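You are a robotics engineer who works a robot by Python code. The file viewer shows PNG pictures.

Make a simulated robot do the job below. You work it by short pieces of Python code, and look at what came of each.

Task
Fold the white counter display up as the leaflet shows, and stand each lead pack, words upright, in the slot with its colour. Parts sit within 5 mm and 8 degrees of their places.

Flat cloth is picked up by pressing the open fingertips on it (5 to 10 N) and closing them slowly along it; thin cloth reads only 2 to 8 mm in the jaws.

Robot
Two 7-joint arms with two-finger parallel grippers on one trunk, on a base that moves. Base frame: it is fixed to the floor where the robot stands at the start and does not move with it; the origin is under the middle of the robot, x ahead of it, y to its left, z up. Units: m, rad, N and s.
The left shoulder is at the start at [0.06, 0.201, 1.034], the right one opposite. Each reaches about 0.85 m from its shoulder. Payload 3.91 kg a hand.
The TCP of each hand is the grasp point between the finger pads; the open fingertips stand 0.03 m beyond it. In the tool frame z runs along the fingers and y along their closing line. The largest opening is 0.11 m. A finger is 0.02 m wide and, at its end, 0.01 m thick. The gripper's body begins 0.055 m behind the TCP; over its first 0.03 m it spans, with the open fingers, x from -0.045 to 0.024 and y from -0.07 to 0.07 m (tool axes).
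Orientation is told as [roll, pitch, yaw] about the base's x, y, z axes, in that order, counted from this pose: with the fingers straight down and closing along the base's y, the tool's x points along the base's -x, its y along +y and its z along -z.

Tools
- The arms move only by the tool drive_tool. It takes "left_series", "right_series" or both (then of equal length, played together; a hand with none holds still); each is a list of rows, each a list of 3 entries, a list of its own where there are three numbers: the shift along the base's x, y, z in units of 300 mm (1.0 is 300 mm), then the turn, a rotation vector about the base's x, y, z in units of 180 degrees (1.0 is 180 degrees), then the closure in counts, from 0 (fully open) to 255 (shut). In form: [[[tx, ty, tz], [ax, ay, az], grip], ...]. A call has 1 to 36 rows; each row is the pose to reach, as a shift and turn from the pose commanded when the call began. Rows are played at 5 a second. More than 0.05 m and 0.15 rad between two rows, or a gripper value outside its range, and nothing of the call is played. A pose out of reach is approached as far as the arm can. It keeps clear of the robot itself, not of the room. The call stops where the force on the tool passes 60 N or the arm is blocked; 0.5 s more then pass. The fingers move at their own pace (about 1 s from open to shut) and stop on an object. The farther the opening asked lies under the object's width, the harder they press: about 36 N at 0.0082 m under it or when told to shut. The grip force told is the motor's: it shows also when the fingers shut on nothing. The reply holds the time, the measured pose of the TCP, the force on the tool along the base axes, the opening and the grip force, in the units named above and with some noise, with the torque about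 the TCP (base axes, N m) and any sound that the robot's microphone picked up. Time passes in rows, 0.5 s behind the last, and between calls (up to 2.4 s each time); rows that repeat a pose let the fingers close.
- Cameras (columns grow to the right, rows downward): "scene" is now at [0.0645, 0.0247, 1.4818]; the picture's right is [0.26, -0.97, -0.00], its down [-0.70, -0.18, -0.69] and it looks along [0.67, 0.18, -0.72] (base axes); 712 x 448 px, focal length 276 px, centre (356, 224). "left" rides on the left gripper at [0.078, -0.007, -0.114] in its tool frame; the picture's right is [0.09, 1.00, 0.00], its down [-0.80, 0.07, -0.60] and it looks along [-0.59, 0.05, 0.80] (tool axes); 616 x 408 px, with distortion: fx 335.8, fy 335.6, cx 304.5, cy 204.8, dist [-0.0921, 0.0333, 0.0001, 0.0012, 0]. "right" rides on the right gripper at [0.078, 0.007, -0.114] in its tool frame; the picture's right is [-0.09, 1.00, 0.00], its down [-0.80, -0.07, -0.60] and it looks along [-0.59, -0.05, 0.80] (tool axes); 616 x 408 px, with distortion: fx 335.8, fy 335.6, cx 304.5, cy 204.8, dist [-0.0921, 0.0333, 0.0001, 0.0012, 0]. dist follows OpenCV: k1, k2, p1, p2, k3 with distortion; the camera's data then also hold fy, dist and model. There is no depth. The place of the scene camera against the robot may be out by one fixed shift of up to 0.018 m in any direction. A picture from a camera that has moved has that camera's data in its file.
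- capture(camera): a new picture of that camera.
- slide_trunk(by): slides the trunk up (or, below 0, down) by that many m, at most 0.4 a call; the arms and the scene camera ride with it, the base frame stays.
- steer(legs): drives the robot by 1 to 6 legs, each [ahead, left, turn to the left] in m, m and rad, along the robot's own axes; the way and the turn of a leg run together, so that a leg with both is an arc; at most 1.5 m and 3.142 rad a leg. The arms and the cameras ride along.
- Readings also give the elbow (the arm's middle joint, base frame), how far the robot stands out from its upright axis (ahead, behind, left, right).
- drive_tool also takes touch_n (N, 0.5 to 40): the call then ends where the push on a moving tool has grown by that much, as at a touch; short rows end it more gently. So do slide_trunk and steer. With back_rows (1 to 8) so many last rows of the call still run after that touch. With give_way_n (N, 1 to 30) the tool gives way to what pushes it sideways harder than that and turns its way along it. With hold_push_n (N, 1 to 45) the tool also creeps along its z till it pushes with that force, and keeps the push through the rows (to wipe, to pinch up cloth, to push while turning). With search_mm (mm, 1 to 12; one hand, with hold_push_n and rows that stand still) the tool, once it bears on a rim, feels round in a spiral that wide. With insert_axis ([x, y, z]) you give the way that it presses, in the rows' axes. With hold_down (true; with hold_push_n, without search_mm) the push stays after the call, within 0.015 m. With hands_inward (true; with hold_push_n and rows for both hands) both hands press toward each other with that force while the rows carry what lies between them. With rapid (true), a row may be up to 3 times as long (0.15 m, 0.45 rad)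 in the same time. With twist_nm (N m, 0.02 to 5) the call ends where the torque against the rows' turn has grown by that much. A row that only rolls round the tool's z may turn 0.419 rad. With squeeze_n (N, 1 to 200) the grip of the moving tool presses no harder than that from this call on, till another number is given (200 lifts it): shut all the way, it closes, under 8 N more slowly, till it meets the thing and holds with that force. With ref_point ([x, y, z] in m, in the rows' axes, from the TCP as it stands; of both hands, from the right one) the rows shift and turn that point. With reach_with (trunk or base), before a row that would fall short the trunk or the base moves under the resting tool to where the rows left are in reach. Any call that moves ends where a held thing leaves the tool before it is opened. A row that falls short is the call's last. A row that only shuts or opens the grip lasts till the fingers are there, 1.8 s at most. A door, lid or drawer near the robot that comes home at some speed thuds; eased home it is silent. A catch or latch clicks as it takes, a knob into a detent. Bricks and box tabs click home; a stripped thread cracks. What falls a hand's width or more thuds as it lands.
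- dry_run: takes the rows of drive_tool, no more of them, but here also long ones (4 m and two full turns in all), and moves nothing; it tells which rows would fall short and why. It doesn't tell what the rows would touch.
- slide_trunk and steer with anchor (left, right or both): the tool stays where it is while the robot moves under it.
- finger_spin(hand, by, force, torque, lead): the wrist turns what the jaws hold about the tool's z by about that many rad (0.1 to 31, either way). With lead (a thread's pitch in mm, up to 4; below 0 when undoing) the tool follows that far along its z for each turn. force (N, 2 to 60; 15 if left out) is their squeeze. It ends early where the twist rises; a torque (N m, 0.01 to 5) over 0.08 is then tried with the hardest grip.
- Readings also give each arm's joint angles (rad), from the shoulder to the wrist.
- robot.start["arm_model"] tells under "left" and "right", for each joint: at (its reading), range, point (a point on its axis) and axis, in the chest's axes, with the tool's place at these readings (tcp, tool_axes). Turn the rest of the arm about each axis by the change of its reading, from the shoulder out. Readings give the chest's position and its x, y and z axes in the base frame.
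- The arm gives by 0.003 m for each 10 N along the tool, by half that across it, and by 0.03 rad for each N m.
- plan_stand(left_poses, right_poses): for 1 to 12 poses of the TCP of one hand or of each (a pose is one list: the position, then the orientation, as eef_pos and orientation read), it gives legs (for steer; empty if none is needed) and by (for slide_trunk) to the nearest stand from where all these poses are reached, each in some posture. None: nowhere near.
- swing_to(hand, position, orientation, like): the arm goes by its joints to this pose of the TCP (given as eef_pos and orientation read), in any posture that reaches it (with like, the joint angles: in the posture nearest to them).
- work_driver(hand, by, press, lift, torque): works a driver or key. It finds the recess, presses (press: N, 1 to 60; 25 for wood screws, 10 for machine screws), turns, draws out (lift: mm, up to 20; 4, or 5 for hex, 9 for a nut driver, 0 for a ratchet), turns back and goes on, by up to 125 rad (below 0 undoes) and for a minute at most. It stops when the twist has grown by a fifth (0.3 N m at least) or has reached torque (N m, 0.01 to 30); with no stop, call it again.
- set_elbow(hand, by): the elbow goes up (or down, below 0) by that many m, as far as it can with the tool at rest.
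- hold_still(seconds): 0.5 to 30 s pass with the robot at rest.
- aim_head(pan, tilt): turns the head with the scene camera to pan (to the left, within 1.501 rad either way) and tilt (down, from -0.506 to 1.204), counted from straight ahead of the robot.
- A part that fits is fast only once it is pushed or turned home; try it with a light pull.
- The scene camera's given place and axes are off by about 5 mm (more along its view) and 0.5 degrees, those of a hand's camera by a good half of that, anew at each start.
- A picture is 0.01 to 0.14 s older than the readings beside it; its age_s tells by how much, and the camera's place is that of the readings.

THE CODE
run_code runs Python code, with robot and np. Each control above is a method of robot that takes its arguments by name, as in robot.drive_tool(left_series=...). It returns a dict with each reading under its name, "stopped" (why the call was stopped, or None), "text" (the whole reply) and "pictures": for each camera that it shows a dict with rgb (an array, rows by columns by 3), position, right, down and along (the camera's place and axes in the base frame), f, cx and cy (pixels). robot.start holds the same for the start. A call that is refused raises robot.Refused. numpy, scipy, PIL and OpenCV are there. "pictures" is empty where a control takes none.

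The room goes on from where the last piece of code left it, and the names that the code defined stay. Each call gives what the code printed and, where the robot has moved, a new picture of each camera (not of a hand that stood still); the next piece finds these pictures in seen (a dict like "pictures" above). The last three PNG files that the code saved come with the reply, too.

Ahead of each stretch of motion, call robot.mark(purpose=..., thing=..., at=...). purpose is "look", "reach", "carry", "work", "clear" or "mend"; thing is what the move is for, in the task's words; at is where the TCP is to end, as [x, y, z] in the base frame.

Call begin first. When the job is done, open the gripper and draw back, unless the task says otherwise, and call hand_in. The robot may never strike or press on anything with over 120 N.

Request:
begin()

```text
The code runs in /workdir/runs/start0.
time_s: 0.0
left_eef_pos: [0.4954, 0.237, 1.0897]
left_orientation: [0.001, 0.002, -0.001]
left_contact_force: [0.3, 0.0, -0.1]
left_torque: [-0.01, 0.02, -0.02]
left_opening: 0.1101
left_grasp_force: 0.0
left_joint angles: [-0.164, 0.391, -0.051, 1.356, -0.332, 1.443, 0.168]
left_elbow: [0.1879, 0.2903, 1.3343]
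right_eef_pos: [0.3587, -0.1188, 1.0973]
right_orientation: [0.0, 0.003, 0.002]
right_contact_force: [0.9, -0.1, 0.2]
right_torque: [0.01, 0.04, -0.02]
right_opening: 0.1102
right_grasp_force: 0.0
right_joint angles: [-0.389, 0.148, 0.148, 1.782, -0.325, 1.407, 0.623]
right_elbow: [0.1034, -0.2999, 1.3519]
trunk travel left (down, up): [-0.478, 0.112]
robot x, y, heading: [-0.0014, 0.002, -0.005]
stands out: [0.539, 0.287, 0.354, 0.371]
chest position: [0.0018, -0.0005, 1.0333]
chest axes: [[1.0, 0.0, -0.0016], [0.0, 1.0, -0.0002], [0.0016, 0.0002, 1.0]]
head pan, tilt: [0.26, 0.805]
at 0 s; pictures: scene, right, left
```

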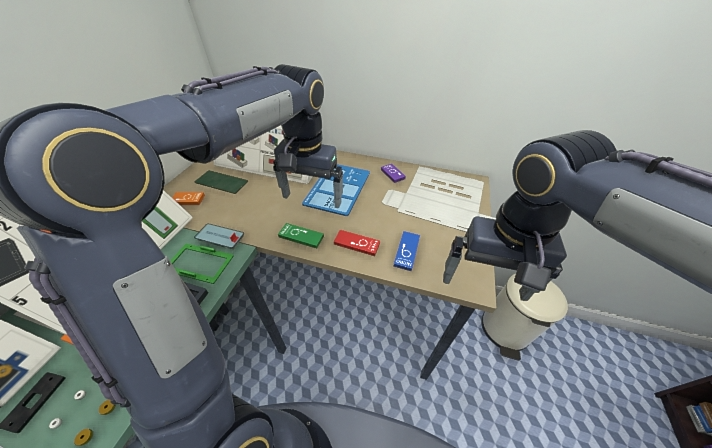

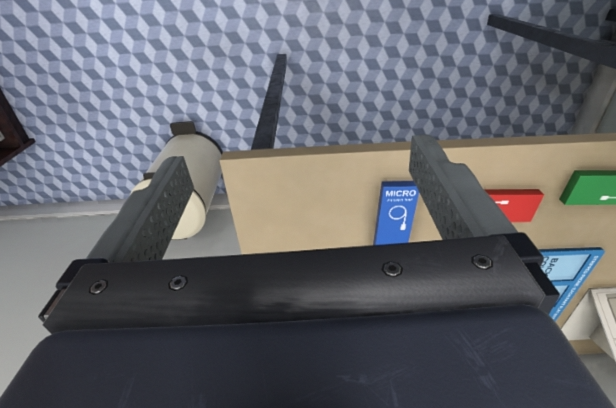

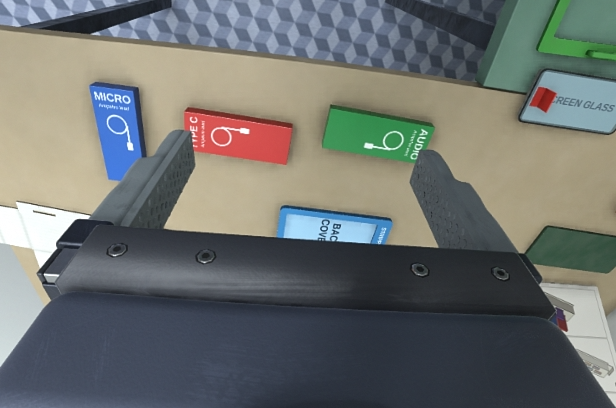

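```python
from PIL import Image
import cv2
print(robot.start.keys())
for k,p in robot.start['pictures'].items():
    print(k, {a:(b if a!='rgb' else b.shape) for a,b in p.items()})
def save(p,name,box=None,s=2):
    im=Image.fromarray(p['rgb'] if isinstance(p,dict) else p)
    if box: im=im.crop(box)
    im=im.resize((int(im.width*s),int(im.height*s)),Image.LANCZOS)
    im.save(name)
P0=robot.start['pictures']
save(P0['scene'],'a.png',(150,110,520,320),4)
print(robot.start['arm_model'])
print(robot.start['text'])
```

```text
dict_keys(['stopped', 'text', 'time_s', 'left_eef_pos', 'left_orientation', 'left_contact_force', 'left_torque', 'left_opening', 'left_grasp_force', 'left_joint angles', 'left_elbow', 'right_eef_pos', 'right_orientation', 'right_contact_force', 'right_torque', 'right_opening', 'right_grasp_force', 'right_joint angles', 'right_elbow', 'trunk travel left (down, up)', 'robot x, y, heading', 'stands out', 'chest position', 'chest axes', 'head pan, tilt', 'pictures', 'arm_model'])
scene {'position': array([0.0645, 0.0247, 1.4818]), 'right': array([ 2.563e-01, -9.666e-01, -2.000e-04]), 'down': array([-0.698 , -0.1849, -0.6918]), 'along': array([ 0.6686,  0.1775, -0.7221]), 'f': 275.9, 'cx': 356.0, 'cy': 224.0, 'age_s': 0.107, 'rgb': (448, 712, 3)}
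right {'position': array([ 0.2809, -0.1123,  1.2114]), 'right': array([0.0876, 0.9961, 0.0013]), 'down': array([ 0.8014, -0.0713,  0.5939]), 'along': array([ 0.5917, -0.051 , -0.8045]), 'f': 335.8, 'cx': 304.5, 'cy': 204.8, 'fy': 335.6, 'dist': array([-0.0921,  0.0333,  0.0001,  0.0012,  0.    ]), 'model': 'radial', 'age_s': 0.099, 'rgb': (408, 616, 3)}
left {'position': array([0.4158, 0.2311, 1.2031]), 'right': array([-8.89e-02,  9.96e-01,  9.00e-04]), 'down': array([0.801 , 0.0709, 0.5943]), 'along': array([ 0.5919,  0.0536, -0.8042]), 'f': 335.8, 'cx': 304.5, 'cy': 204.8, 'fy': 335.6, 'dist': array([-0.0921,  0.0333,  0.0001,  0.0012,  0.    ]), 'model': 'radial', 'age_s': 0.094, 'rgb': (408, 616, 3)}
{'left': {'at': [-0.16424, 0.39165, -0.04974, 1.35577, -0.33126, 1.44391, 0.16825], 'range': [[-2.25147, 2.25147], [-1.46608, 2.05949], [-2.56563, 2.56563], [0.03491, 2.6529], [-2.86234, 2.86234], [-2.00713, 2.00713], [-3.00197, 3.00197]], 'point': [[0.0586, 0.1461, -0.1508], [0.0584, 0.2012, 0.0004], [0.0964, 0.2274, 0.0906], [0.1852, 0.2885, 0.3013], [0.2828, 0.2719, 0.2888], [0.4904, 0.2367, 0.2625], [0.4905, 0.2367, 0.1925]], 'axis': [[-0.0015, 0.3427, 0.9394], [0.164, 0.9268, -0.3379], [-0.3752, -0.2582, -0.8903], [0.1184, 0.9392, -0.3223], [-0.9783, 0.166, 0.1244], [0.1674, 0.9859, 0.0005], [-0.0023, -0.0001, 1.0]], 'slides': [False, False, False, False, False, False, False], 'tcp': [0.4908, 0.2367, 0.0575], 'tool_axes': [[-1.0, -0.0001, -0.0023], [-0.0001, 1.0, 0.0001], [0.0023, 0.0001, -1.0]]}, 'right': {'at': [-0.38991, 0.14853, 0.148, 1.78216, -0.32533, 1.40656, 0.62308], 'range': [[-2.25147, 2.25147], [-1.46608, 2.05949], [-2.56563, 2.56563], [0.03491, 2.6529], [-2.86234, 2.86234], [-2.00713, 2.00713], [-3.00197, 3.00197]], 'point': [[0.0586, -0.1464, -0.1509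], [0.0584, -0.2016, 0.0003], [0.0721, -0.2306, 0.0965], [0.1041, -0.2984, 0.3209], [0.1841, -0.2409, 0.3047], [0.3541, -0.1187, 0.2705], [0.3543, -0.1187, 0.2005]], 'axis': [[0.0015, 0.3431, -0.9393], [-0.3806, 0.8688, 0.3167], [0.1353, -0.2865, 0.9485], [-0.5113, 0.7998, 0.3145], [0.8014, 0.5759, -0.1616], [-0.5837, 0.812, -0.001], [0.0021, 0.0003, -1.0]], 'slides': [False, False, False, False, False, False, False], 'tcp': [0.3546, -0.1187, 0.0655], 'tool_axes': [[-1.0, -0.0001, -0.0021], [-0.0001, 1.0, 0.0003], [0.0021, 0.0003, -1.0]]}}
time_s: 0.0
left_eef_pos: [0.4954, 0.237, 1.0897]
left_orientation: [0.001, 0.002, -0.001]
left_contact_force: [0.3, 0.0, -0.1]
left_torque: [-0.01, 0.02, -0.02]
left_opening: 0.1101
left_grasp_force: 0.0
left_joint angles: [-0.164, 0.391, -0.051, 1.356, -0.332, 1.443, 0.168]
left_elbow: [0.1879, 0.2903, 1.3343]
right_eef_pos: [0.3587, -0.1188, 1.0973]
right_orientation: [0.0, 0.003, 0.002]
right_contact_force: [0.9, -0.1, 0.2]
right_torque: [0.01, 0.04, -0.02]
right_opening: 0.1102
right_grasp_force: 0.0
right_joint angles: [-0.389, 0.148, 0.148, 1.782, -0.325, 1.407, 0.623]
right_elbow: [0.1034, -0.2999, 1.3519]
trunk travel left (down, up): [-0.478, 0.112]
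robot x, y, heading: [-0.0014, 0.002, -0.005]
stands out: [0.539, 0.287, 0.354, 0.371]
chest position: [0.0018, -0.0005, 1.0333]
chest axes: [[1.0, 0.0, -0.0016], [0.0, 1.0, -0.0002], [0.0016, 0.0002, 1.0]]
head pan, tilt: [0.26, 0.805]
at 0 s; pictures: a.png
```

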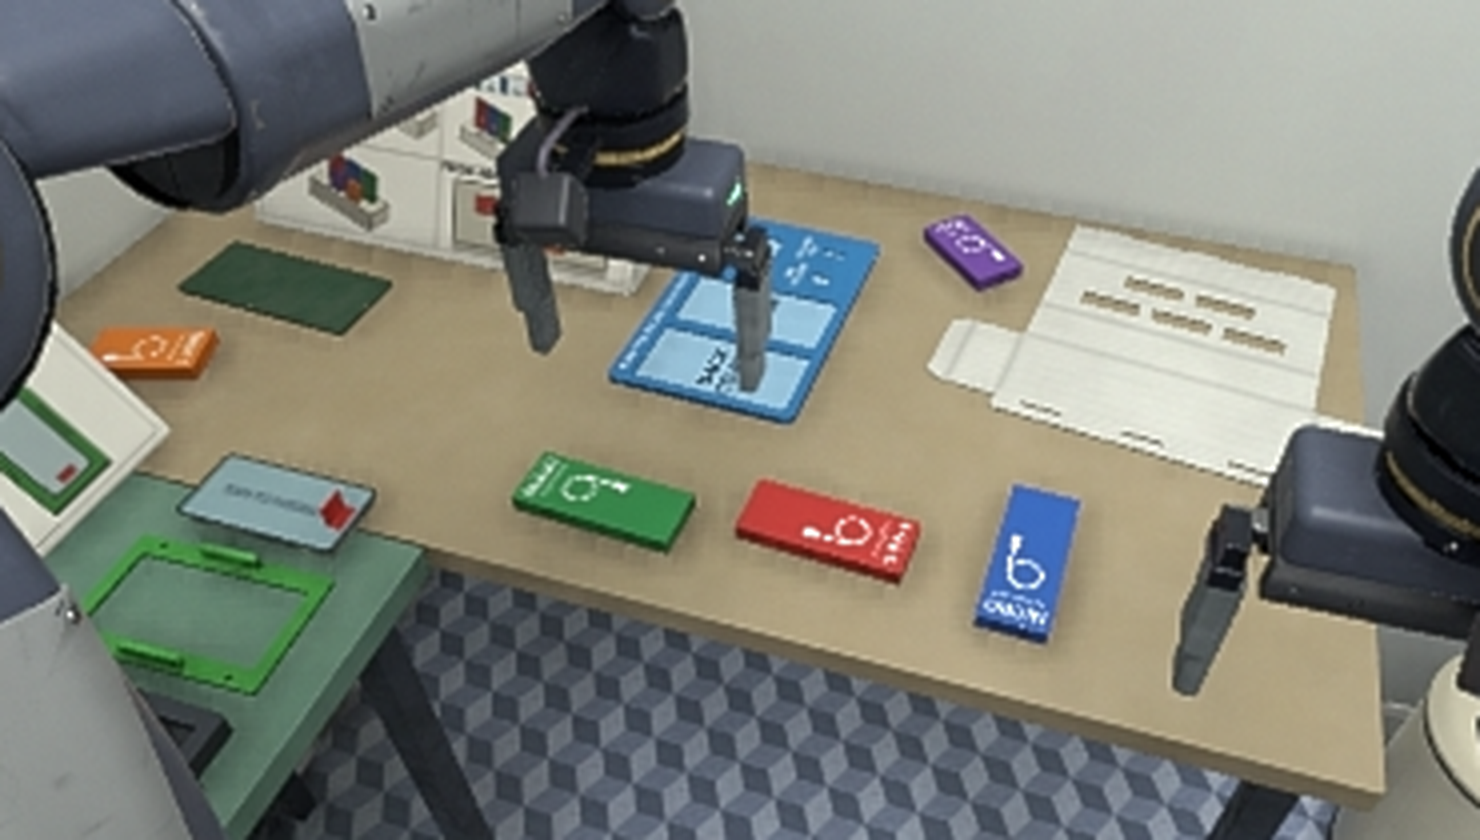

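```python
from scipy.spatial.transform import Rotation as Rot
np.set_printoptions(precision=4,suppress=True,linewidth=160)
def Kmat(p): return np.array([[p['f'],0,p['cx']],[0,p.get('fy',p['f']),p['cy']],[0,0,1.]])
def Rcam(p):
    M=np.array([p['right'],p['down'],p['along']]).T
    U,_,Vt=np.linalg.svd(M); return U@Vt
def ray(p,uv):
    d=p.get('dist',np.zeros(5))
    x=cv2.undistortPointsIter(np.array([[uv]],float),Kmat(p),np.array(d,float),None,None,(3,50,1e-9))[0,0]
    v=Rcam(p)@np.array([x[0],x[1],1.]); return np.array(p['position']),v/np.linalg.norm(v)
def onz(p,uv,z):
    o,v=ray(p,uv); return o+v*(z-o[2])/v[2]
def onplane(p,uv,q,n):
    o,v=ray(p,uv); return o+v*np.dot(np.array(q)-o,n)/np.dot(v,n)
def proj(p,X):
    X=np.atleast_2d(np.array(X,float)); Xc=(X-p['position'])@Rcam(p)
    uv,_=cv2.projectPoints(Xc,np.zeros(3),np.zeros(3),Kmat(p),np.array(p.get('dist',np.zeros(5)),float))
    return uv[:,0,:]
def tri(obs):
    A=np.zeros((3,3));b=np.zeros(3);rs=[]
    for p,uv in obs:
        o,v=ray(p,uv);M=np.eye(3)-np.outer(v,v);A+=M;b+=M@o;rs.append((o,M))
    X=np.linalg.solve(A,b); return X,[round(float(np.linalg.norm(M@(X-o))),4) for o,M in rs]
S,L,R=P0['scene'],P0['left'],P0['right']
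def s4(x,y): return (150+x/4-.5,110+y/4-.5)
print(tri([(S,s4(977,622)),(L,(134,88)),(R,(419,186))]))
print(tri([(S,s4(1048,628)),(L,(90,84)),(R,(381,186))]))
print(tri([(S,s4(1384,792)),(R,(220,159))]))
print(tri([(S,s4(695,492)),(L,(322,148))]))
```

```text
(array([0.5578, 0.0355, 0.8028]), [0.0038, 0.0041, 0.0054])
(array([ 0.5567, -0.018 ,  0.8055]), [0.0086, 0.0055, 0.0065])
(array([ 0.5033, -0.2523,  0.7838]), [0.0021, 0.0021])
(array([0.5929, 0.2689, 0.8461]), [0.0012, 0.0012])
at 0 s; pictures: none, as the robot has not moved
```

```python
for n,uv in dict(disp_fl=(993,403),disp_bl=(1078,227),disp_br=(1336,289),flapL=(928,368),flapL2=(955,321),purple=(972,250),orange=(155,345),green=(603,495),red=(830,522),blue=(1028,557),leafL=(257,220),leafR=(632,293),tab_fr=(1384,792),tab_br=(1352,267),tab_f=(430,548),tab_b=(750,165),mat1=(612,378),mat2=(790,422),mat3=(880,243),cloth=(285,287),glass=(275,500),gtab=(422,548)).items():
    print(n,onz(S,s4(*uv),0.79))
save(L,'a.png',(480,200,616,408),5)
```

```text
disp_fl [0.8112 0.0654 0.79  ]
disp_bl [1.1109 0.0193 0.79  ]
disp_br [ 1.068  -0.2457  0.79  ]
flapL [0.8431 0.132  0.79  ]
flapL2 [0.9183 0.1198 0.79  ]
purple [1.0396 0.1234 0.79  ]
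orange [0.6853 0.8578 0.79  ]
green [0.6154 0.365  0.79  ]
red [0.6355 0.1729 0.79  ]
blue [0.6405 0.0106 0.79  ]
leafL [0.8943 0.8891 0.79  ]
leafR [0.8785 0.4441 0.79  ]
tab_fr [ 0.5004 -0.248   0.79  ]
tab_br [ 1.1113 -0.2638  0.79  ]
tab_f [0.5264 0.4773 0.79  ]
tab_b [1.1391 0.4013 0.79  ]
mat1 [0.7539 0.4142 0.79  ]
mat2 [0.74   0.2374 0.79  ]
mat3 [1.027  0.2205 0.79  ]
cloth [0.7972 0.7898 0.79  ]
glass [0.5398 0.6284 0.79  ]
gtab [0.5248 0.4835 0.79  ]
at 0 s; pictures: a.png
```

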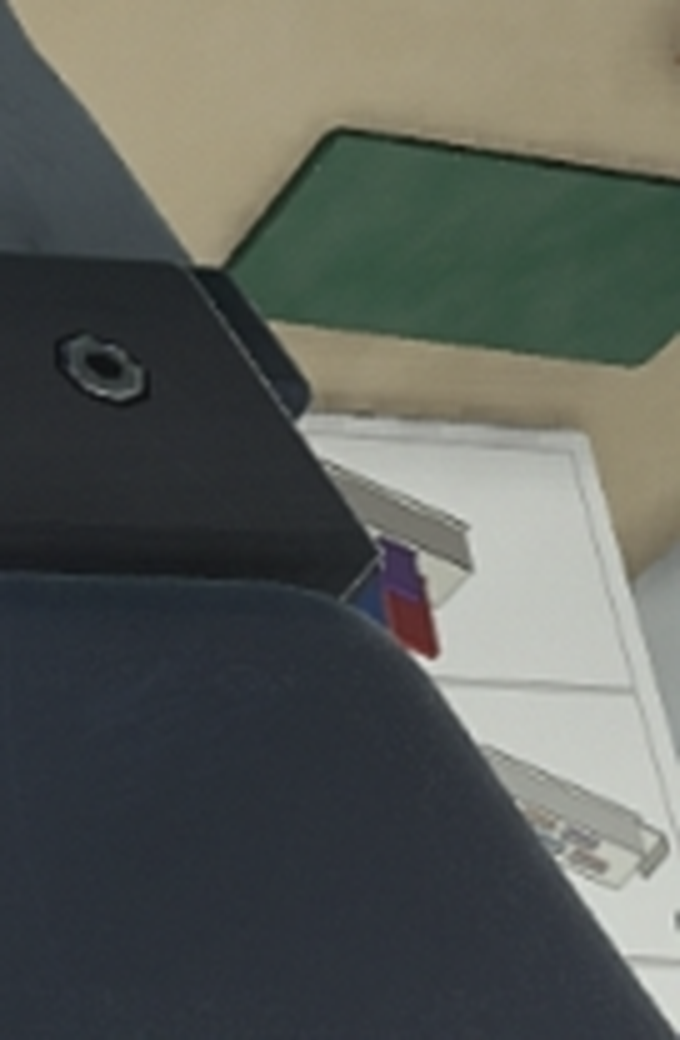

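```python
for n,uv in dict(legR=(425,377),legL=(282,352),bin=(505,355)).items(): print(n,onz(S,uv,0))
print('R',onz(R,(281,56),0),onz(R,(490,20),0))
print('L',onz(L,(170,3),0))
print(tri([(S,(467,308)),(R,(264,148))]))
for z in (0.2,0.3,0.4): print(z,[onz(S,uv,z) for uv in [(240,402),(330,405),(400,420),(450,447)]])
save(S,'a.png',(0,150,356,448),4)
```

```text
legR [ 0.5277 -0.1988  0.    ]
legL [0.4567 0.5233 0.    ]
bin [ 0.7353 -0.585   0.    ]
R [ 0.5334 -0.214   0.    ] [0.4712 0.4855 0.    ]
L [ 0.5444 -0.1861  0.    ]
(array([ 0.538 , -0.2033,  0.6902]), [0.0013, 0.0013])
0.2 [array([0.1858, 0.5344, 0.2   ]), array([0.2679, 0.1852, 0.2   ]), array([ 0.2901, -0.0894,  0.2   ]), array([ 0.2564, -0.2767,  0.2   ])]
0.3 [array([0.1763, 0.4946, 0.3   ]), array([0.252 , 0.1727, 0.3   ]), array([ 0.2725, -0.0805,  0.3   ]), array([ 0.2414, -0.2532,  0.3   ])]
0.4 [array([0.1669, 0.4549, 0.4   ]), array([0.2361, 0.1602, 0.4   ]), array([ 0.2549, -0.0716,  0.4   ]), array([ 0.2264, -0.2297,  0.4   ])]
at 0 s; pictures: a.png
```

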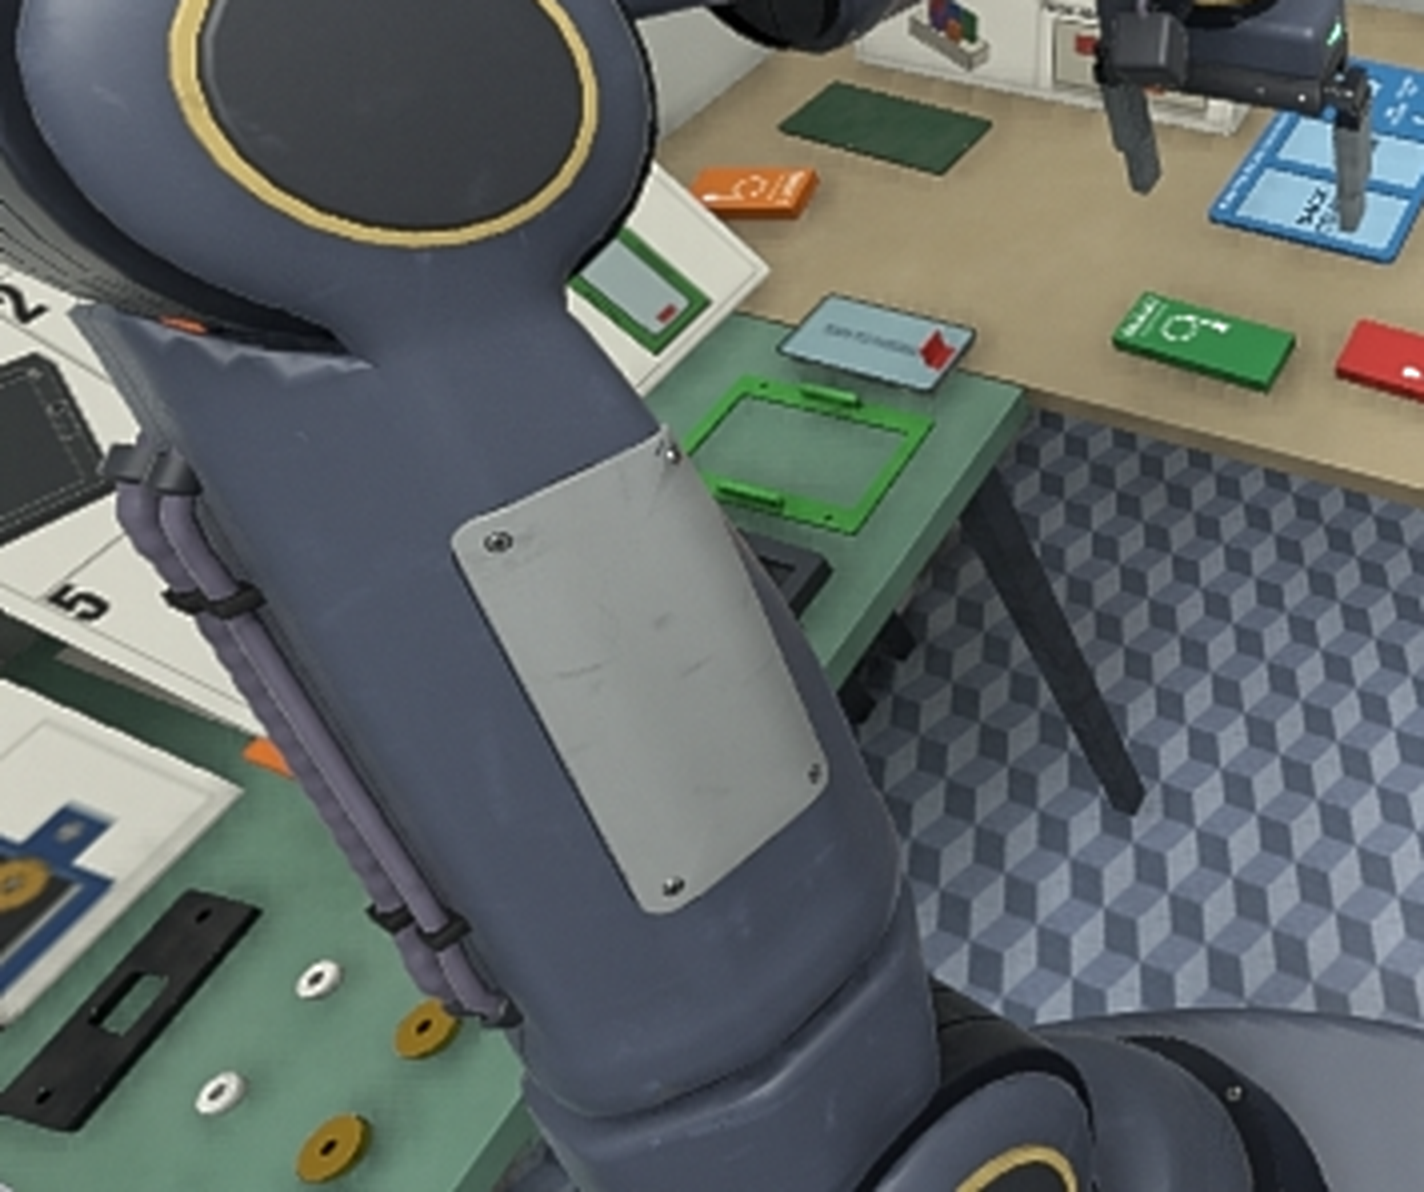

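```python
AM=robot.start['arm_model']
R0=np.diag([-1.,1,-1])
def ori2R(o): return Rot.from_euler('xyz',o).as_matrix()@R0
def R2ori(M): return Rot.from_matrix(M@R0).as_euler('xyz')
def fk_chest(h,q,allp=False):
    m=AM[h];T=np.eye(4);pts=[];axs=[]
    for i in range(7):
        a=np.array(m['axis'][i]);a=a/np.linalg.norm(a);p=np.array(m['point'][i])
        pts.append(T[:3,:3]@p+T[:3,3]);axs.append(T[:3,:3]@a)
        Rr=cv2.Rodrigues(a*(q[i]-m['at'][i]))[0];E=np.eye(4);E[:3,:3]=Rr;E[:3,3]=p-Rr@p;T=T@E
    pos=T[:3,:3]@np.array(m['tcp'])+T[:3,3];M=T[:3,:3]@np.array(m['tool_axes']).T
    return (pos,M,np.array(pts),np.array(axs)) if allp else (pos,M)
ST=dict(robot.start)
print(onz(S,(130,428),0.79),onz(S,(207,320),0.79))
print(robot.plan_stand(left_poses=[[0.685,0.858,0.82,0,0,0]]))
print(robot.plan_stand(right_poses=[[1.08,-0.1,0.82,0,0,0]]))
print(robot.plan_stand(left_poses=[[1.04,0.12,0.82,0,0,0]]))
print([a for a in dir(robot) if not a.startswith('_')])
```

```text
[0.0323 0.4916 0.79  ] [0.271  0.4811 0.79  ]
{'stopped': None, 'text': 'legs: [[0.525, 0.15, 0.0]]\nby: 0.1', 'legs': [[0.525, 0.15, 0.0]], 'by': 0.1, 'pictures': {}}
{'stopped': None, 'text': 'legs: [[0.525, 0.15, 0.0]]\nby: 0.1', 'legs': [[0.525, 0.15, 0.0]], 'by': 0.1, 'pictures': {}}
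{'stopped': None, 'text': 'legs: [[0.525, 0.15, 0.0]]\nby: 0.1', 'legs': [[0.525, 0.15, 0.0]], 'by': 0.1, 'pictures': {}}
['Refused', 'start']
at 0 s; pictures: scene
```

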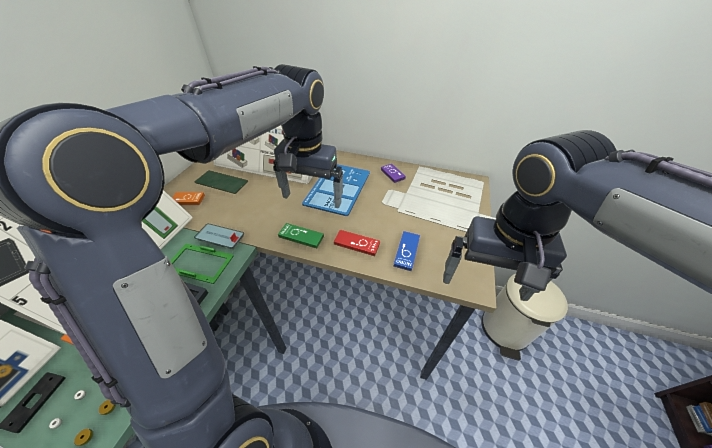

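```python
def upd(r,show=True):
    for k,v in r.items():
        if k!='pictures': ST[k]=v
    if show:
        print('t',ST['time_s'],'stopped:',r.get('stopped'),'base',ST['robot x, y, heading'],'chest',ST['chest position'])
        for h in('left','right'):
            print(' ',h,np.array(ST[h+'_eef_pos']),np.array(ST[h+'_orientation']),'F',ST[h+'_contact_force'],'open',ST[h+'_opening'],ST[h+'_grasp_force'],'q',ST[h+'_joint angles'])
    return r
robot.mark(purpose='reach',thing='white counter display',at=[0.58,0.03,1.19])
upd(robot.slide_trunk(by=0.1))
r=upd(robot.steer(legs=[[0.12,0.145,0.005],[0.11,0,0]]))
print(r['text'])
```

```text
t 1.8 stopped: None base [-0.0014, 0.002, -0.005] chest [0.0009, -0.0005, 1.1333]
  left [0.4942 0.2369 1.1888] [ 0.001  0.002 -0.001] F [0.3, 0.0, -0.1] open 0.1101 0.1 q [-0.162, 0.393, -0.049, 1.356, -0.332, 1.445, 0.169]
  right [ 0.36   -0.1185  1.1977] [0.    0.005 0.002] F [0.0, -0.1, -0.5] open 0.1102 0.1 q [-0.382, 0.15, 0.155, 1.782, -0.326, 1.405, 0.623]
t 4.5 stopped: None base [0.2281, 0.1466, 0.001] chest [0.234, 0.1453, 1.1335]
  left [0.7255 0.3832 1.1887] [-0.001  0.002  0.002] F [0.6, 0.3, -0.2] open 0.1101 0.0 q [-0.164, 0.393, -0.047, 1.354, -0.332, 1.447, 0.169]
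  right [0.5901 0.0276 1.1973] [0.001 0.004 0.003] F [-0.3, 0.1, 0.2] open 0.1102 0.1 q [-0.382, 0.152, 0.155, 1.78, -0.326, 1.408, 0.623]
time_s: 4.5
left_eef_pos: [0.7255, 0.3832, 1.1887]
left_orientation: [-0.001, 0.002, 0.002]
left_contact_force: [0.6, 0.3, -0.2]
left_torque: [-0.07, 0.01, 0.02]
left_opening: 0.1101
left_grasp_force: 0.0
left_joint angles: [-0.164, 0.393, -0.047, 1.354, -0.332, 1.447, 0.169]
left_elbow: [0.4177, 0.4336, 1.4336]
right_eef_pos: [0.5901, 0.0276, 1.1973]
right_orientation: [0.001, 0.004, 0.003]
right_contact_force: [-0.3, 0.1, 0.2]
right_torque: [0.0, 0.04, -0.02]
right_opening: 0.1102
right_grasp_force: 0.1
right_joint angles: [-0.382, 0.152, 0.155, 1.78, -0.326, 1.408, 0.623]
right_elbow: [0.3379, -0.154, 1.4521]
trunk travel left (down, up): [-0.578, 0.012]
robot x, y, heading: [0.2281, 0.1466, 0.001]
stands out: [0.541, 0.287, 0.354, 0.371]
chest position: [0.234, 0.1453, 1.1335]
chest axes: [[1.0, 0.0028, -0.0022], [-0.0028, 1.0, -0.0002], [0.0022, 0.0002, 1.0]]
head pan, tilt: [0.26, 0.805]
at 4 s; pictures: scene, right, left
```

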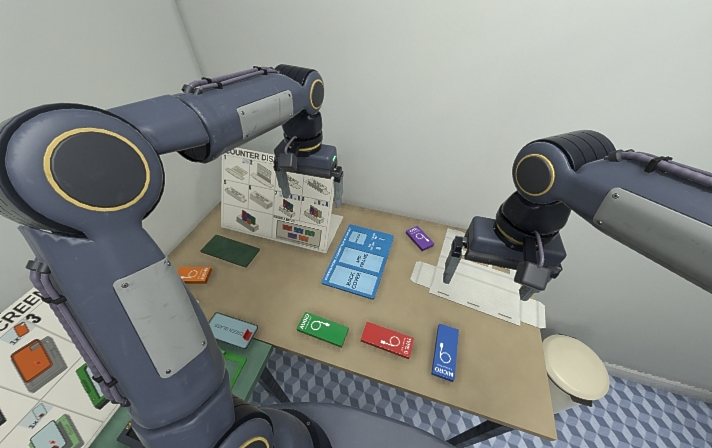

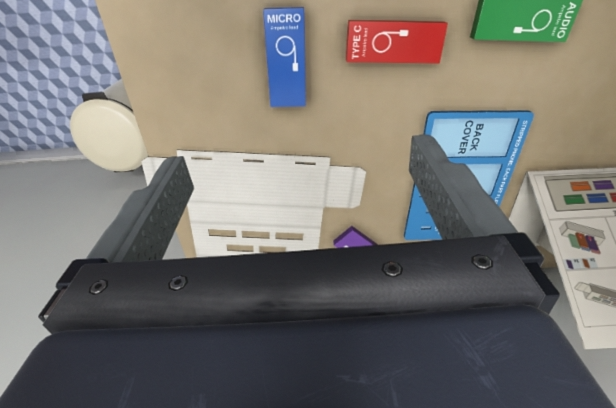

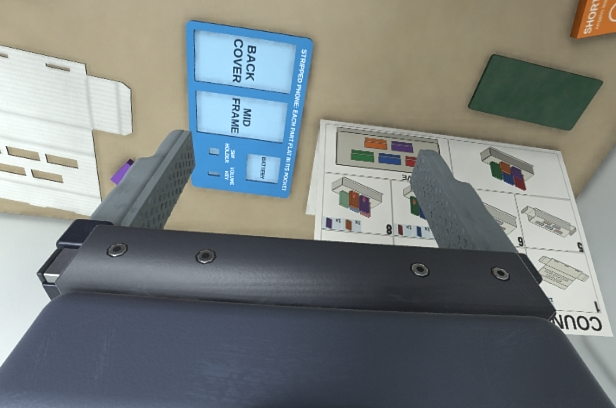

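```python
P1=dict(seen); S,L,R=P1['scene'],P1['left'],P1['right']
save(S,'a.png',(210,135,350,260),8)
print('TL',tri([(S,(222,147)),(L,(612,336))]))
print('BL',tri([(S,(221,228)),(L,(561,151))]))
print('BR',tri([(S,(323,252)),(L,(320,120)),(R,(529,172))]))
```

```text
TL (array([1.0747, 0.9131, 1.0183]), [0.0027, 0.0027])
BL (array([0.8686, 0.8662, 0.7843]), [0.008, 0.008])
BR (array([0.8506, 0.427 , 0.7977]), [0.0151, 0.0081, 0.0076])
at 4 s; pictures: a.png
```

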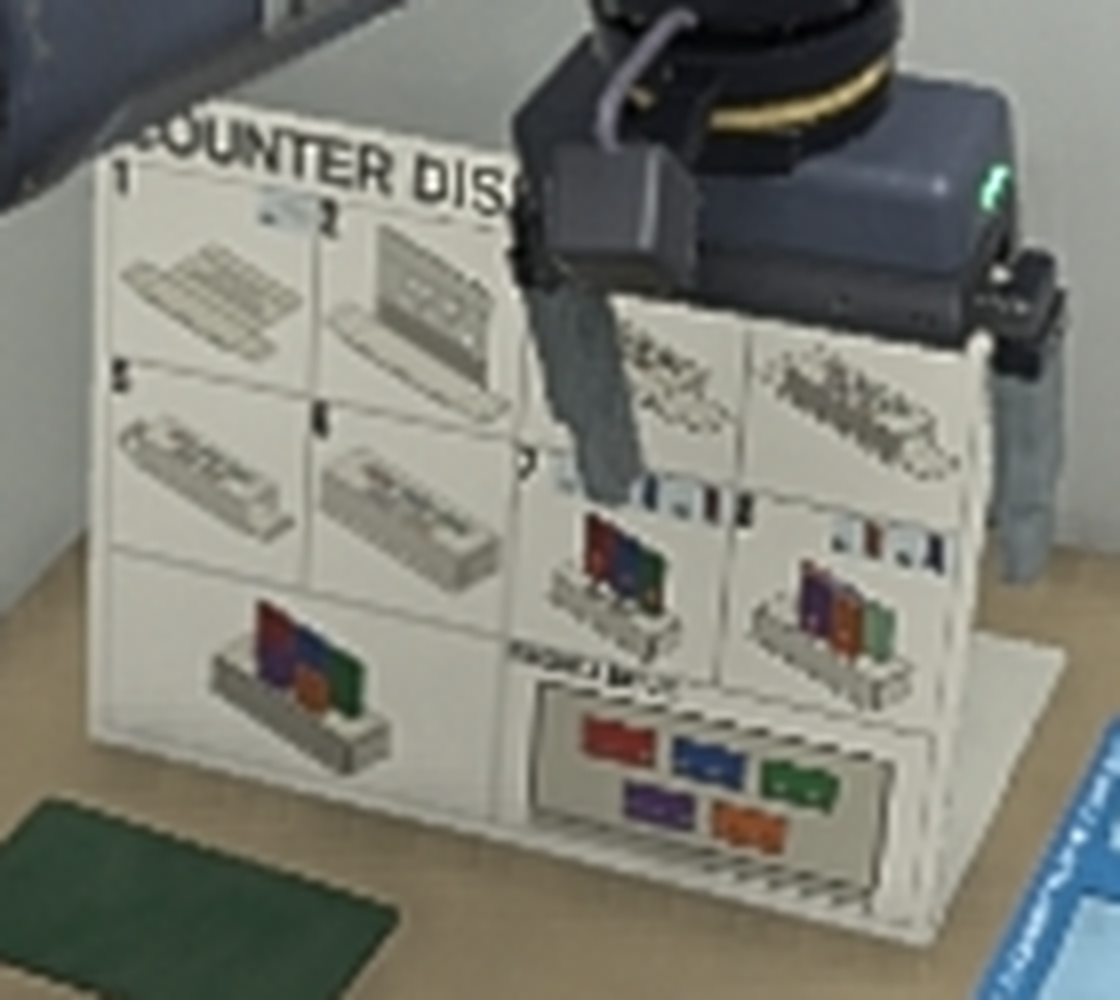

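```python
from scipy.spatial.transform import Slerp
GR={'left':0,'right':0}
CMD={}
def meas(h): return np.array(ST[h+'_eef_pos'],float),ori2R(ST[h+'_orientation'])
def cmd(h): return CMD[h] if h in CMD else meas(h)
def g_of(w): return int(np.clip(round(255*(1-w/0.11)),0,255))
def seg(a,b,n,ease=False):
    out=[];rv=Rot.from_matrix(b[1]@a[1].T).as_rotvec()
    for i in range(1,n+1):
        t=i/n
        out.append((a[0]+(np.array(b[0])-a[0])*t,Rot.from_rotvec(rv*t).as_matrix()@a[1],b[2]))
    return out
def nrows(a,b,ds=0.04,da=0.13):
    return max(1,int(np.ceil(max(np.linalg.norm(np.array(b[0])-a[0])/ds,np.linalg.norm(Rot.from_matrix(b[1]@a[1].T).as_rotvec())/da))))
def path(h,wps,ds=0.04,da=0.13,start=None):
    a=start or (*cmd(h),GR[h]);out=[]
    for w in wps:
        b=(np.array(w[0],float) if w[0] is not None else a[0],w[1] if w[1] is not None else a[1],w[2] if len(w)>2 and w[2] is not None else a[2])
        out+=seg(a,b,nrows(a,b,w[3] if len(w)>3 else ds,da));a=b
    return out
def torows(h,ps):
    p0,M0=cmd(h)
    return [[[float(v) for v in (p-p0)/0.3],[float(v) for v in Rot.from_matrix(M@M0.T).as_rotvec()/np.pi],int(g)] for p,M,g in ps]
def play(left=None,right=None,dry=False,show=True,**kw):
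    P={h:list(v) for h,v in(('left',left),('right',right)) if v}
    n=max(len(v) for v in P.values())
    for v in P.values(): v+= [v[-1]]*(n-len(v))
    if dry:
        idx=np.unique(np.linspace(0,n-1,min(n,36)).round().astype(int))
        r=robot.dry_run(**{h+'_series':torows(h,[v[i] for i in idx]) for h,v in P.items()});print(r['text']);return r
    k=int(np.ceil(n/36));m=int(np.ceil(n/k))
    for i in range(0,n,m):
        r=robot.drive_tool(**{h+'_series':torows(h,v[i:i+m]) for h,v in P.items()},**kw)
        upd(r,False)
        bad=False
        for h,v in P.items():
            e=v[i:i+m][-1];GR[h]=e[2]
            err=np.linalg.norm(meas(h)[0]-e[0]);ea=np.linalg.norm(Rot.from_matrix(meas(h)[1]@e[1].T).as_rotvec())
            if r['stopped'] or err>0.012 or ea>0.06:
                CMD.pop(h,None);bad=True;print('!!',h,'off by',round(err,4),round(ea,3))
            else: CMD[h]=(e[0].copy(),e[1].copy())
        if bad: break
    if show: upd(r)
    known=set(ST.keys())
    for ln in r['text'].split('\n'):
        if ln.split(':')[0] not in robot.start: print('  >',ln)
    return r
ps=path('left',[([0.885,0.655,1.075],ori2R([0,-0.52,-0.06]),0)])
play(left=ps,dry=True)
```

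```text
every row is in reach
at 4 s; pictures: scene
```

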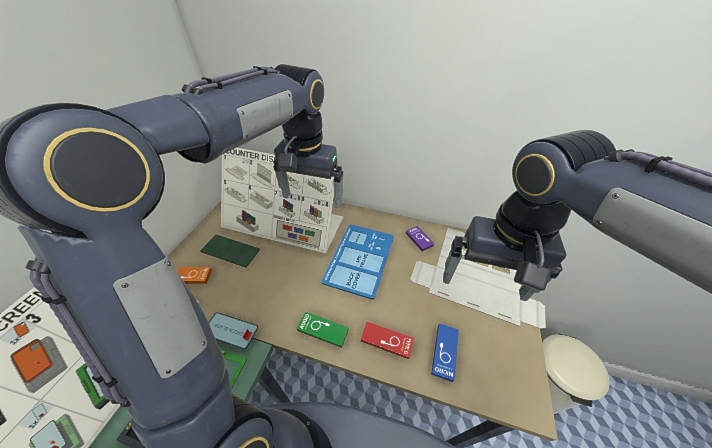

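```python
CAMT={}
for h in('left','right'):
    p=P1[h];pos,M=meas(h)
    CAMT[h]=(M.T@(p['position']-pos),M.T@Rcam(p));print(CAMT[h][0])
def vcam(h,pos,M):
    p=dict(P1[h]);p['position']=np.array(pos)+M@CAMT[h][0];C=M@CAMT[h][1];p['right'],p['down'],p['along']=C.T;return p
LC=np.array([[0.87,0.87,0.79],[0.86,0.43,0.79],[1.065,0.43,1.02],[1.075,0.87,1.02]])
for pos,o in [([0.885,0.655,1.075],[0,-0.52,-0.06]),([0.885,0.655,1.075],[0,-0.7,-0.06]),([0.86,0.64,1.09],[0,-0.6,-0.06]),([0.9,0.65,1.06],[0,-0.72,-0.08])]:
    print(proj(vcam('left',pos,ori2R(o)),LC).round().tolist())
```

```text
[ 0.0784 -0.0073 -0.1134]
[ 0.078  0.007 -0.113]
[[609.0, -143.0], [8.0, -195.0], [81.0, 213.0], [513.0, 237.0]]
[[753.0, -321.0], [-143.0, -439.0], [84.0, 177.0], [515.0, 205.0]]
[[626.0, -151.0], [42.0, -197.0], [113.0, 193.0], [511.0, 216.0]]
[[946.0, -507.0], [-244.0, -569.0], [82.0, 185.0], [537.0, 212.0]]
at 4 s; pictures: none, as the robot has not moved
```

```python
robot.mark(purpose='look',thing='leaflet',at=[0.875,0.645,1.085])
ps=path('left',[([0.875,0.645,1.085],ori2R([0,-0.5,-0.08]),0)])
k=int(len(ps)*0.6)
r1=play(left=ps[:k],show=False); La=r1['pictures']['left'] if 'left' in r1['pictures'] else robot.capture(camera='left')['pictures']['left']
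r2=play(left=ps[k:]); Lb=robot.capture(camera='left')['pictures']['left']
def savef(p,name,box=None,s=2.5):
    im=Image.fromarray(p['rgb'])
    if box: im=im.crop(box)
    im.resize((int(im.width*s),int(im.height*s)),Image.LANCZOS).rotate(180).save(name)
savef(La,'a.png',(0,0,616,280),3);savef(Lb,'b.png',(0,0,616,280),3)
```

```text
> left joints allow a turn about the tool's z of: [2.967, -3.84]
t 7.6 stopped: None base [0.2279, 0.1466, 0.001] chest [0.2319, 0.1463, 1.1336]
  left [0.873  0.6441 1.0864] [ 0.001 -0.497 -0.08 ] F [-0.2, 0.0, 0.8] open 0.1101 0.0 q [0.473, 0.745, 0.038, 0.885, -0.07, 0.934, -0.6]
  right [0.5898 0.0298 1.197 ] [0.001 0.002 0.003] F [0.8, 0.1, -0.5] open 0.1102 0.1 q [-0.384, 0.148, 0.155, 1.782, -0.326, 1.407, 0.625]
  > left joints allow a turn about the tool's z of: [2.618, -4.014]
at 8 s; pictures: scene, left, a.png, b.png
```

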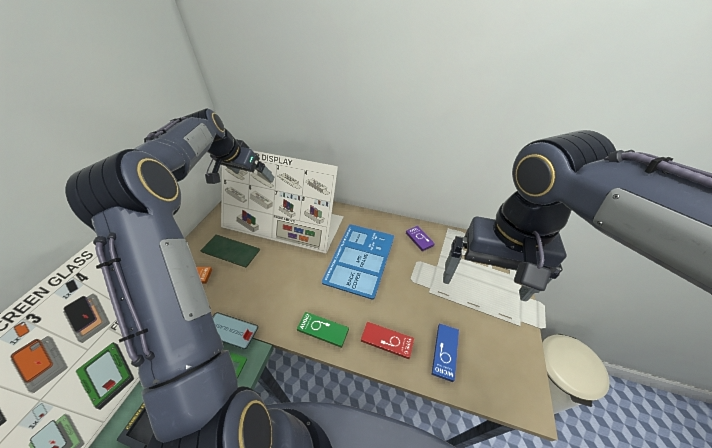

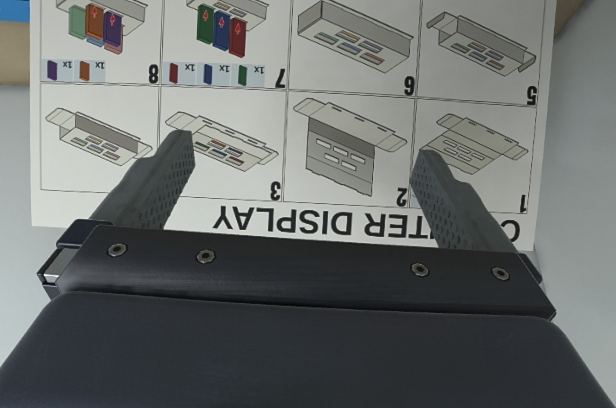

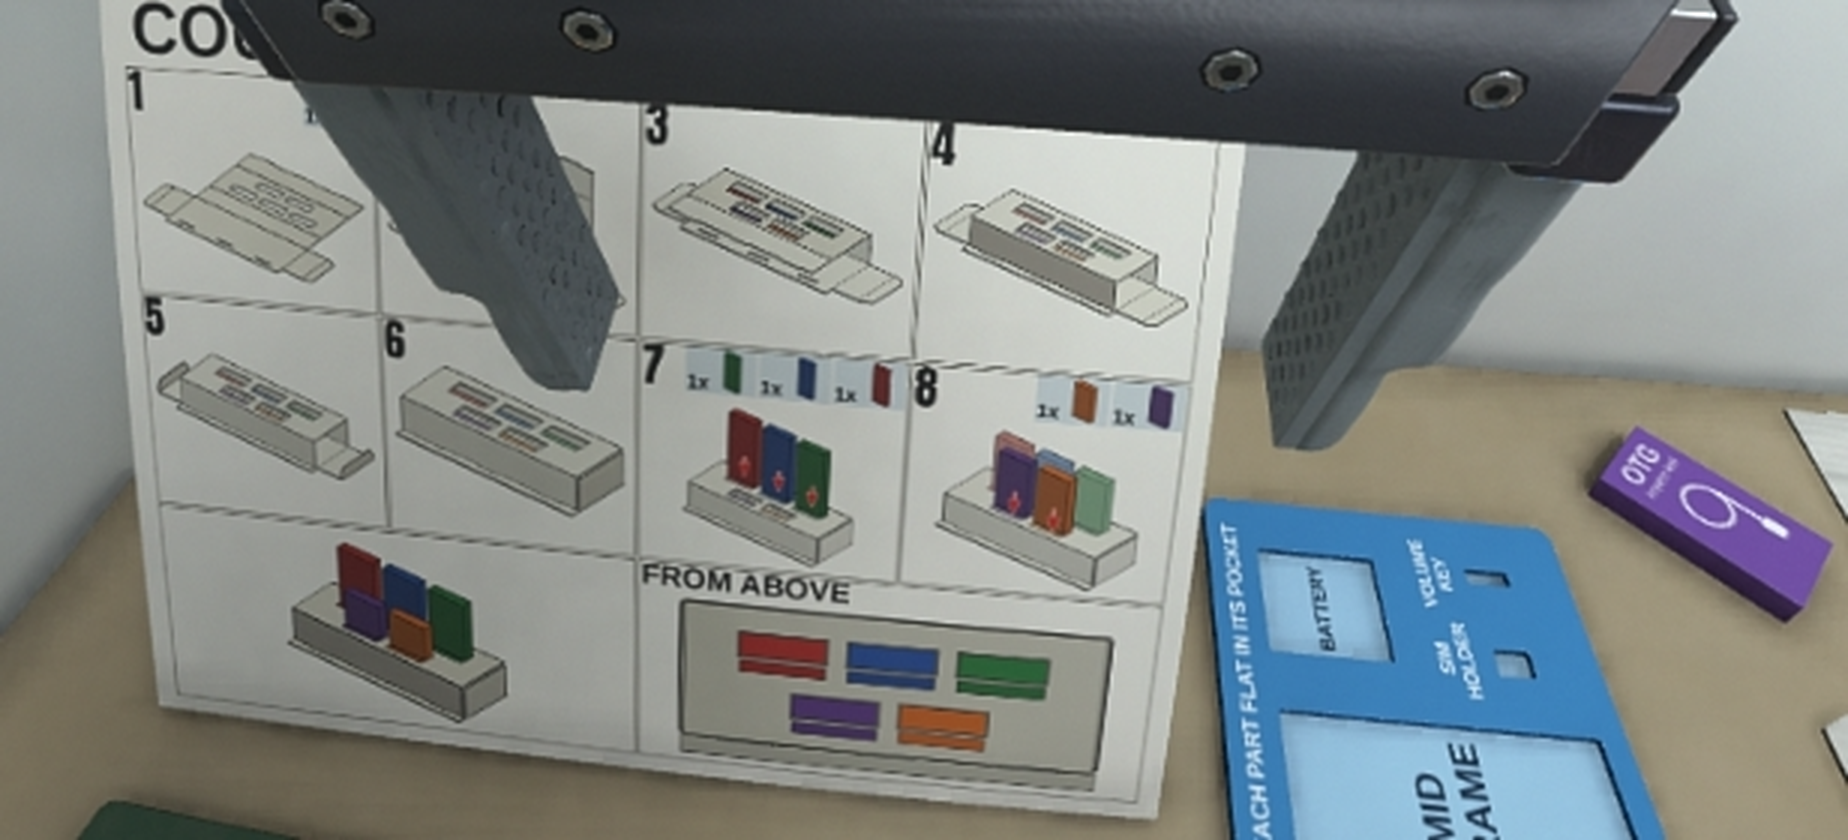

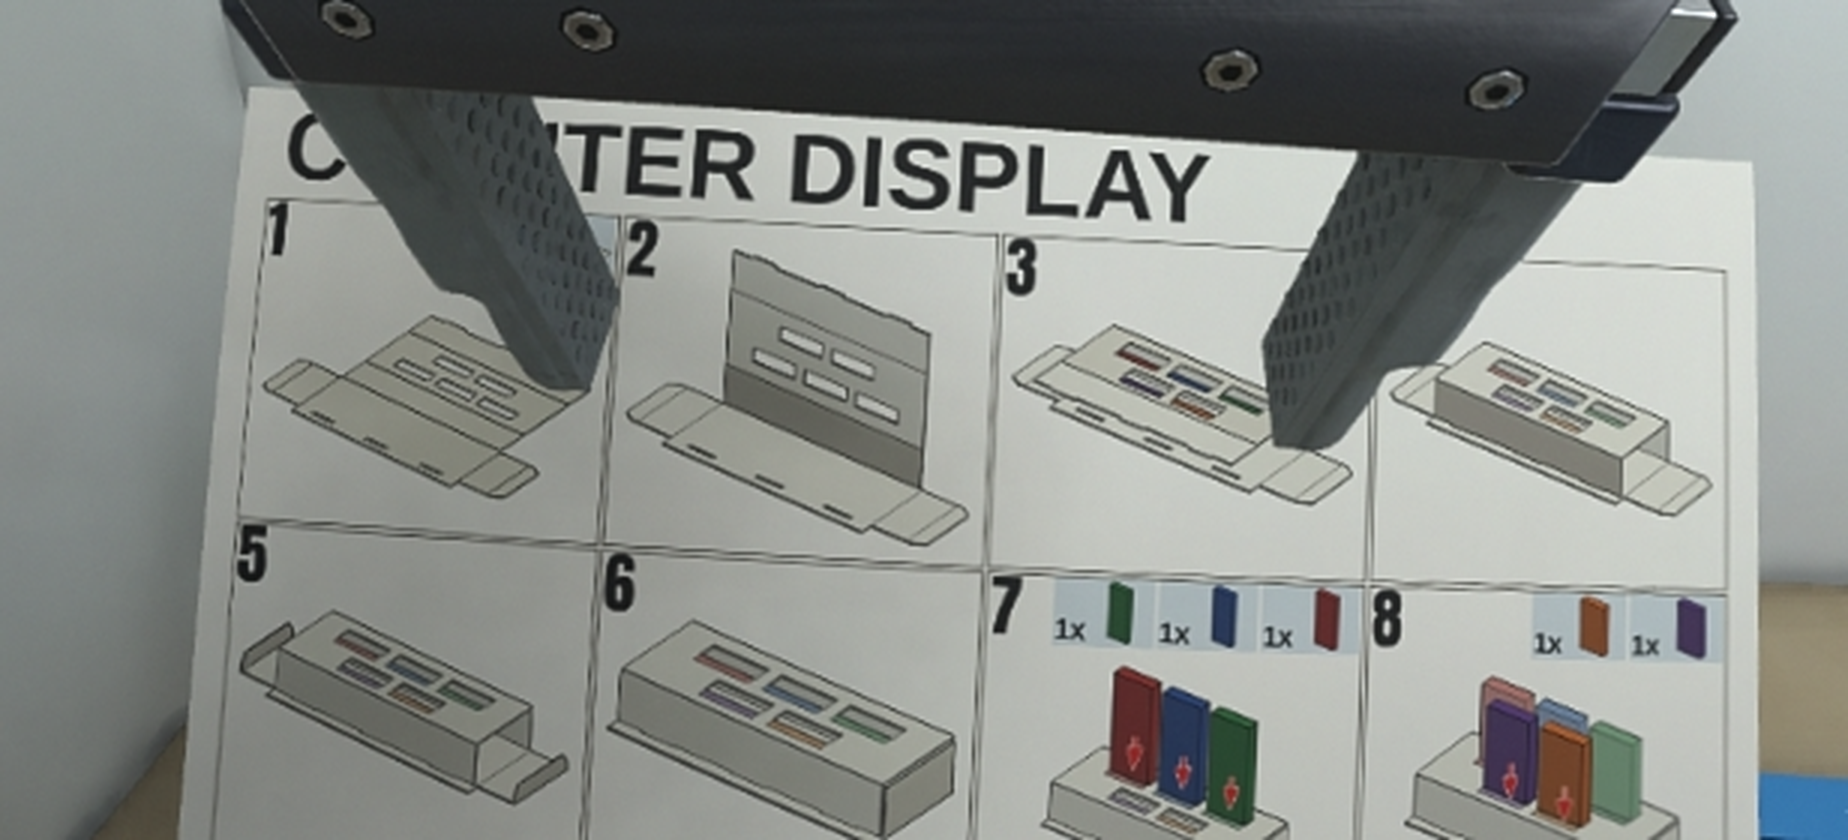

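```python
def cap(c,n=6):
    ps=[robot.capture(camera=c)['pictures'][c] for _ in range(n)]
    p=dict(ps[-1]);p['rgb']=np.mean([q['rgb'] for q in ps],0).round().astype(np.uint8)
    for k in('position','right','down','along'): p[k]=np.mean([q[k] for q in ps],0)
    return p
Lb=cap('left');Ra=cap('right');Sa=cap('scene')
savef(Lb,'a.png',(280,0,550,215),6);savef(La,'b.png',(205,140,410,245),8)
savef(Ra,'c.png',(120,120,400,265),6)
```

```text
at 8 s; pictures: a.png, b.png, c.png
```

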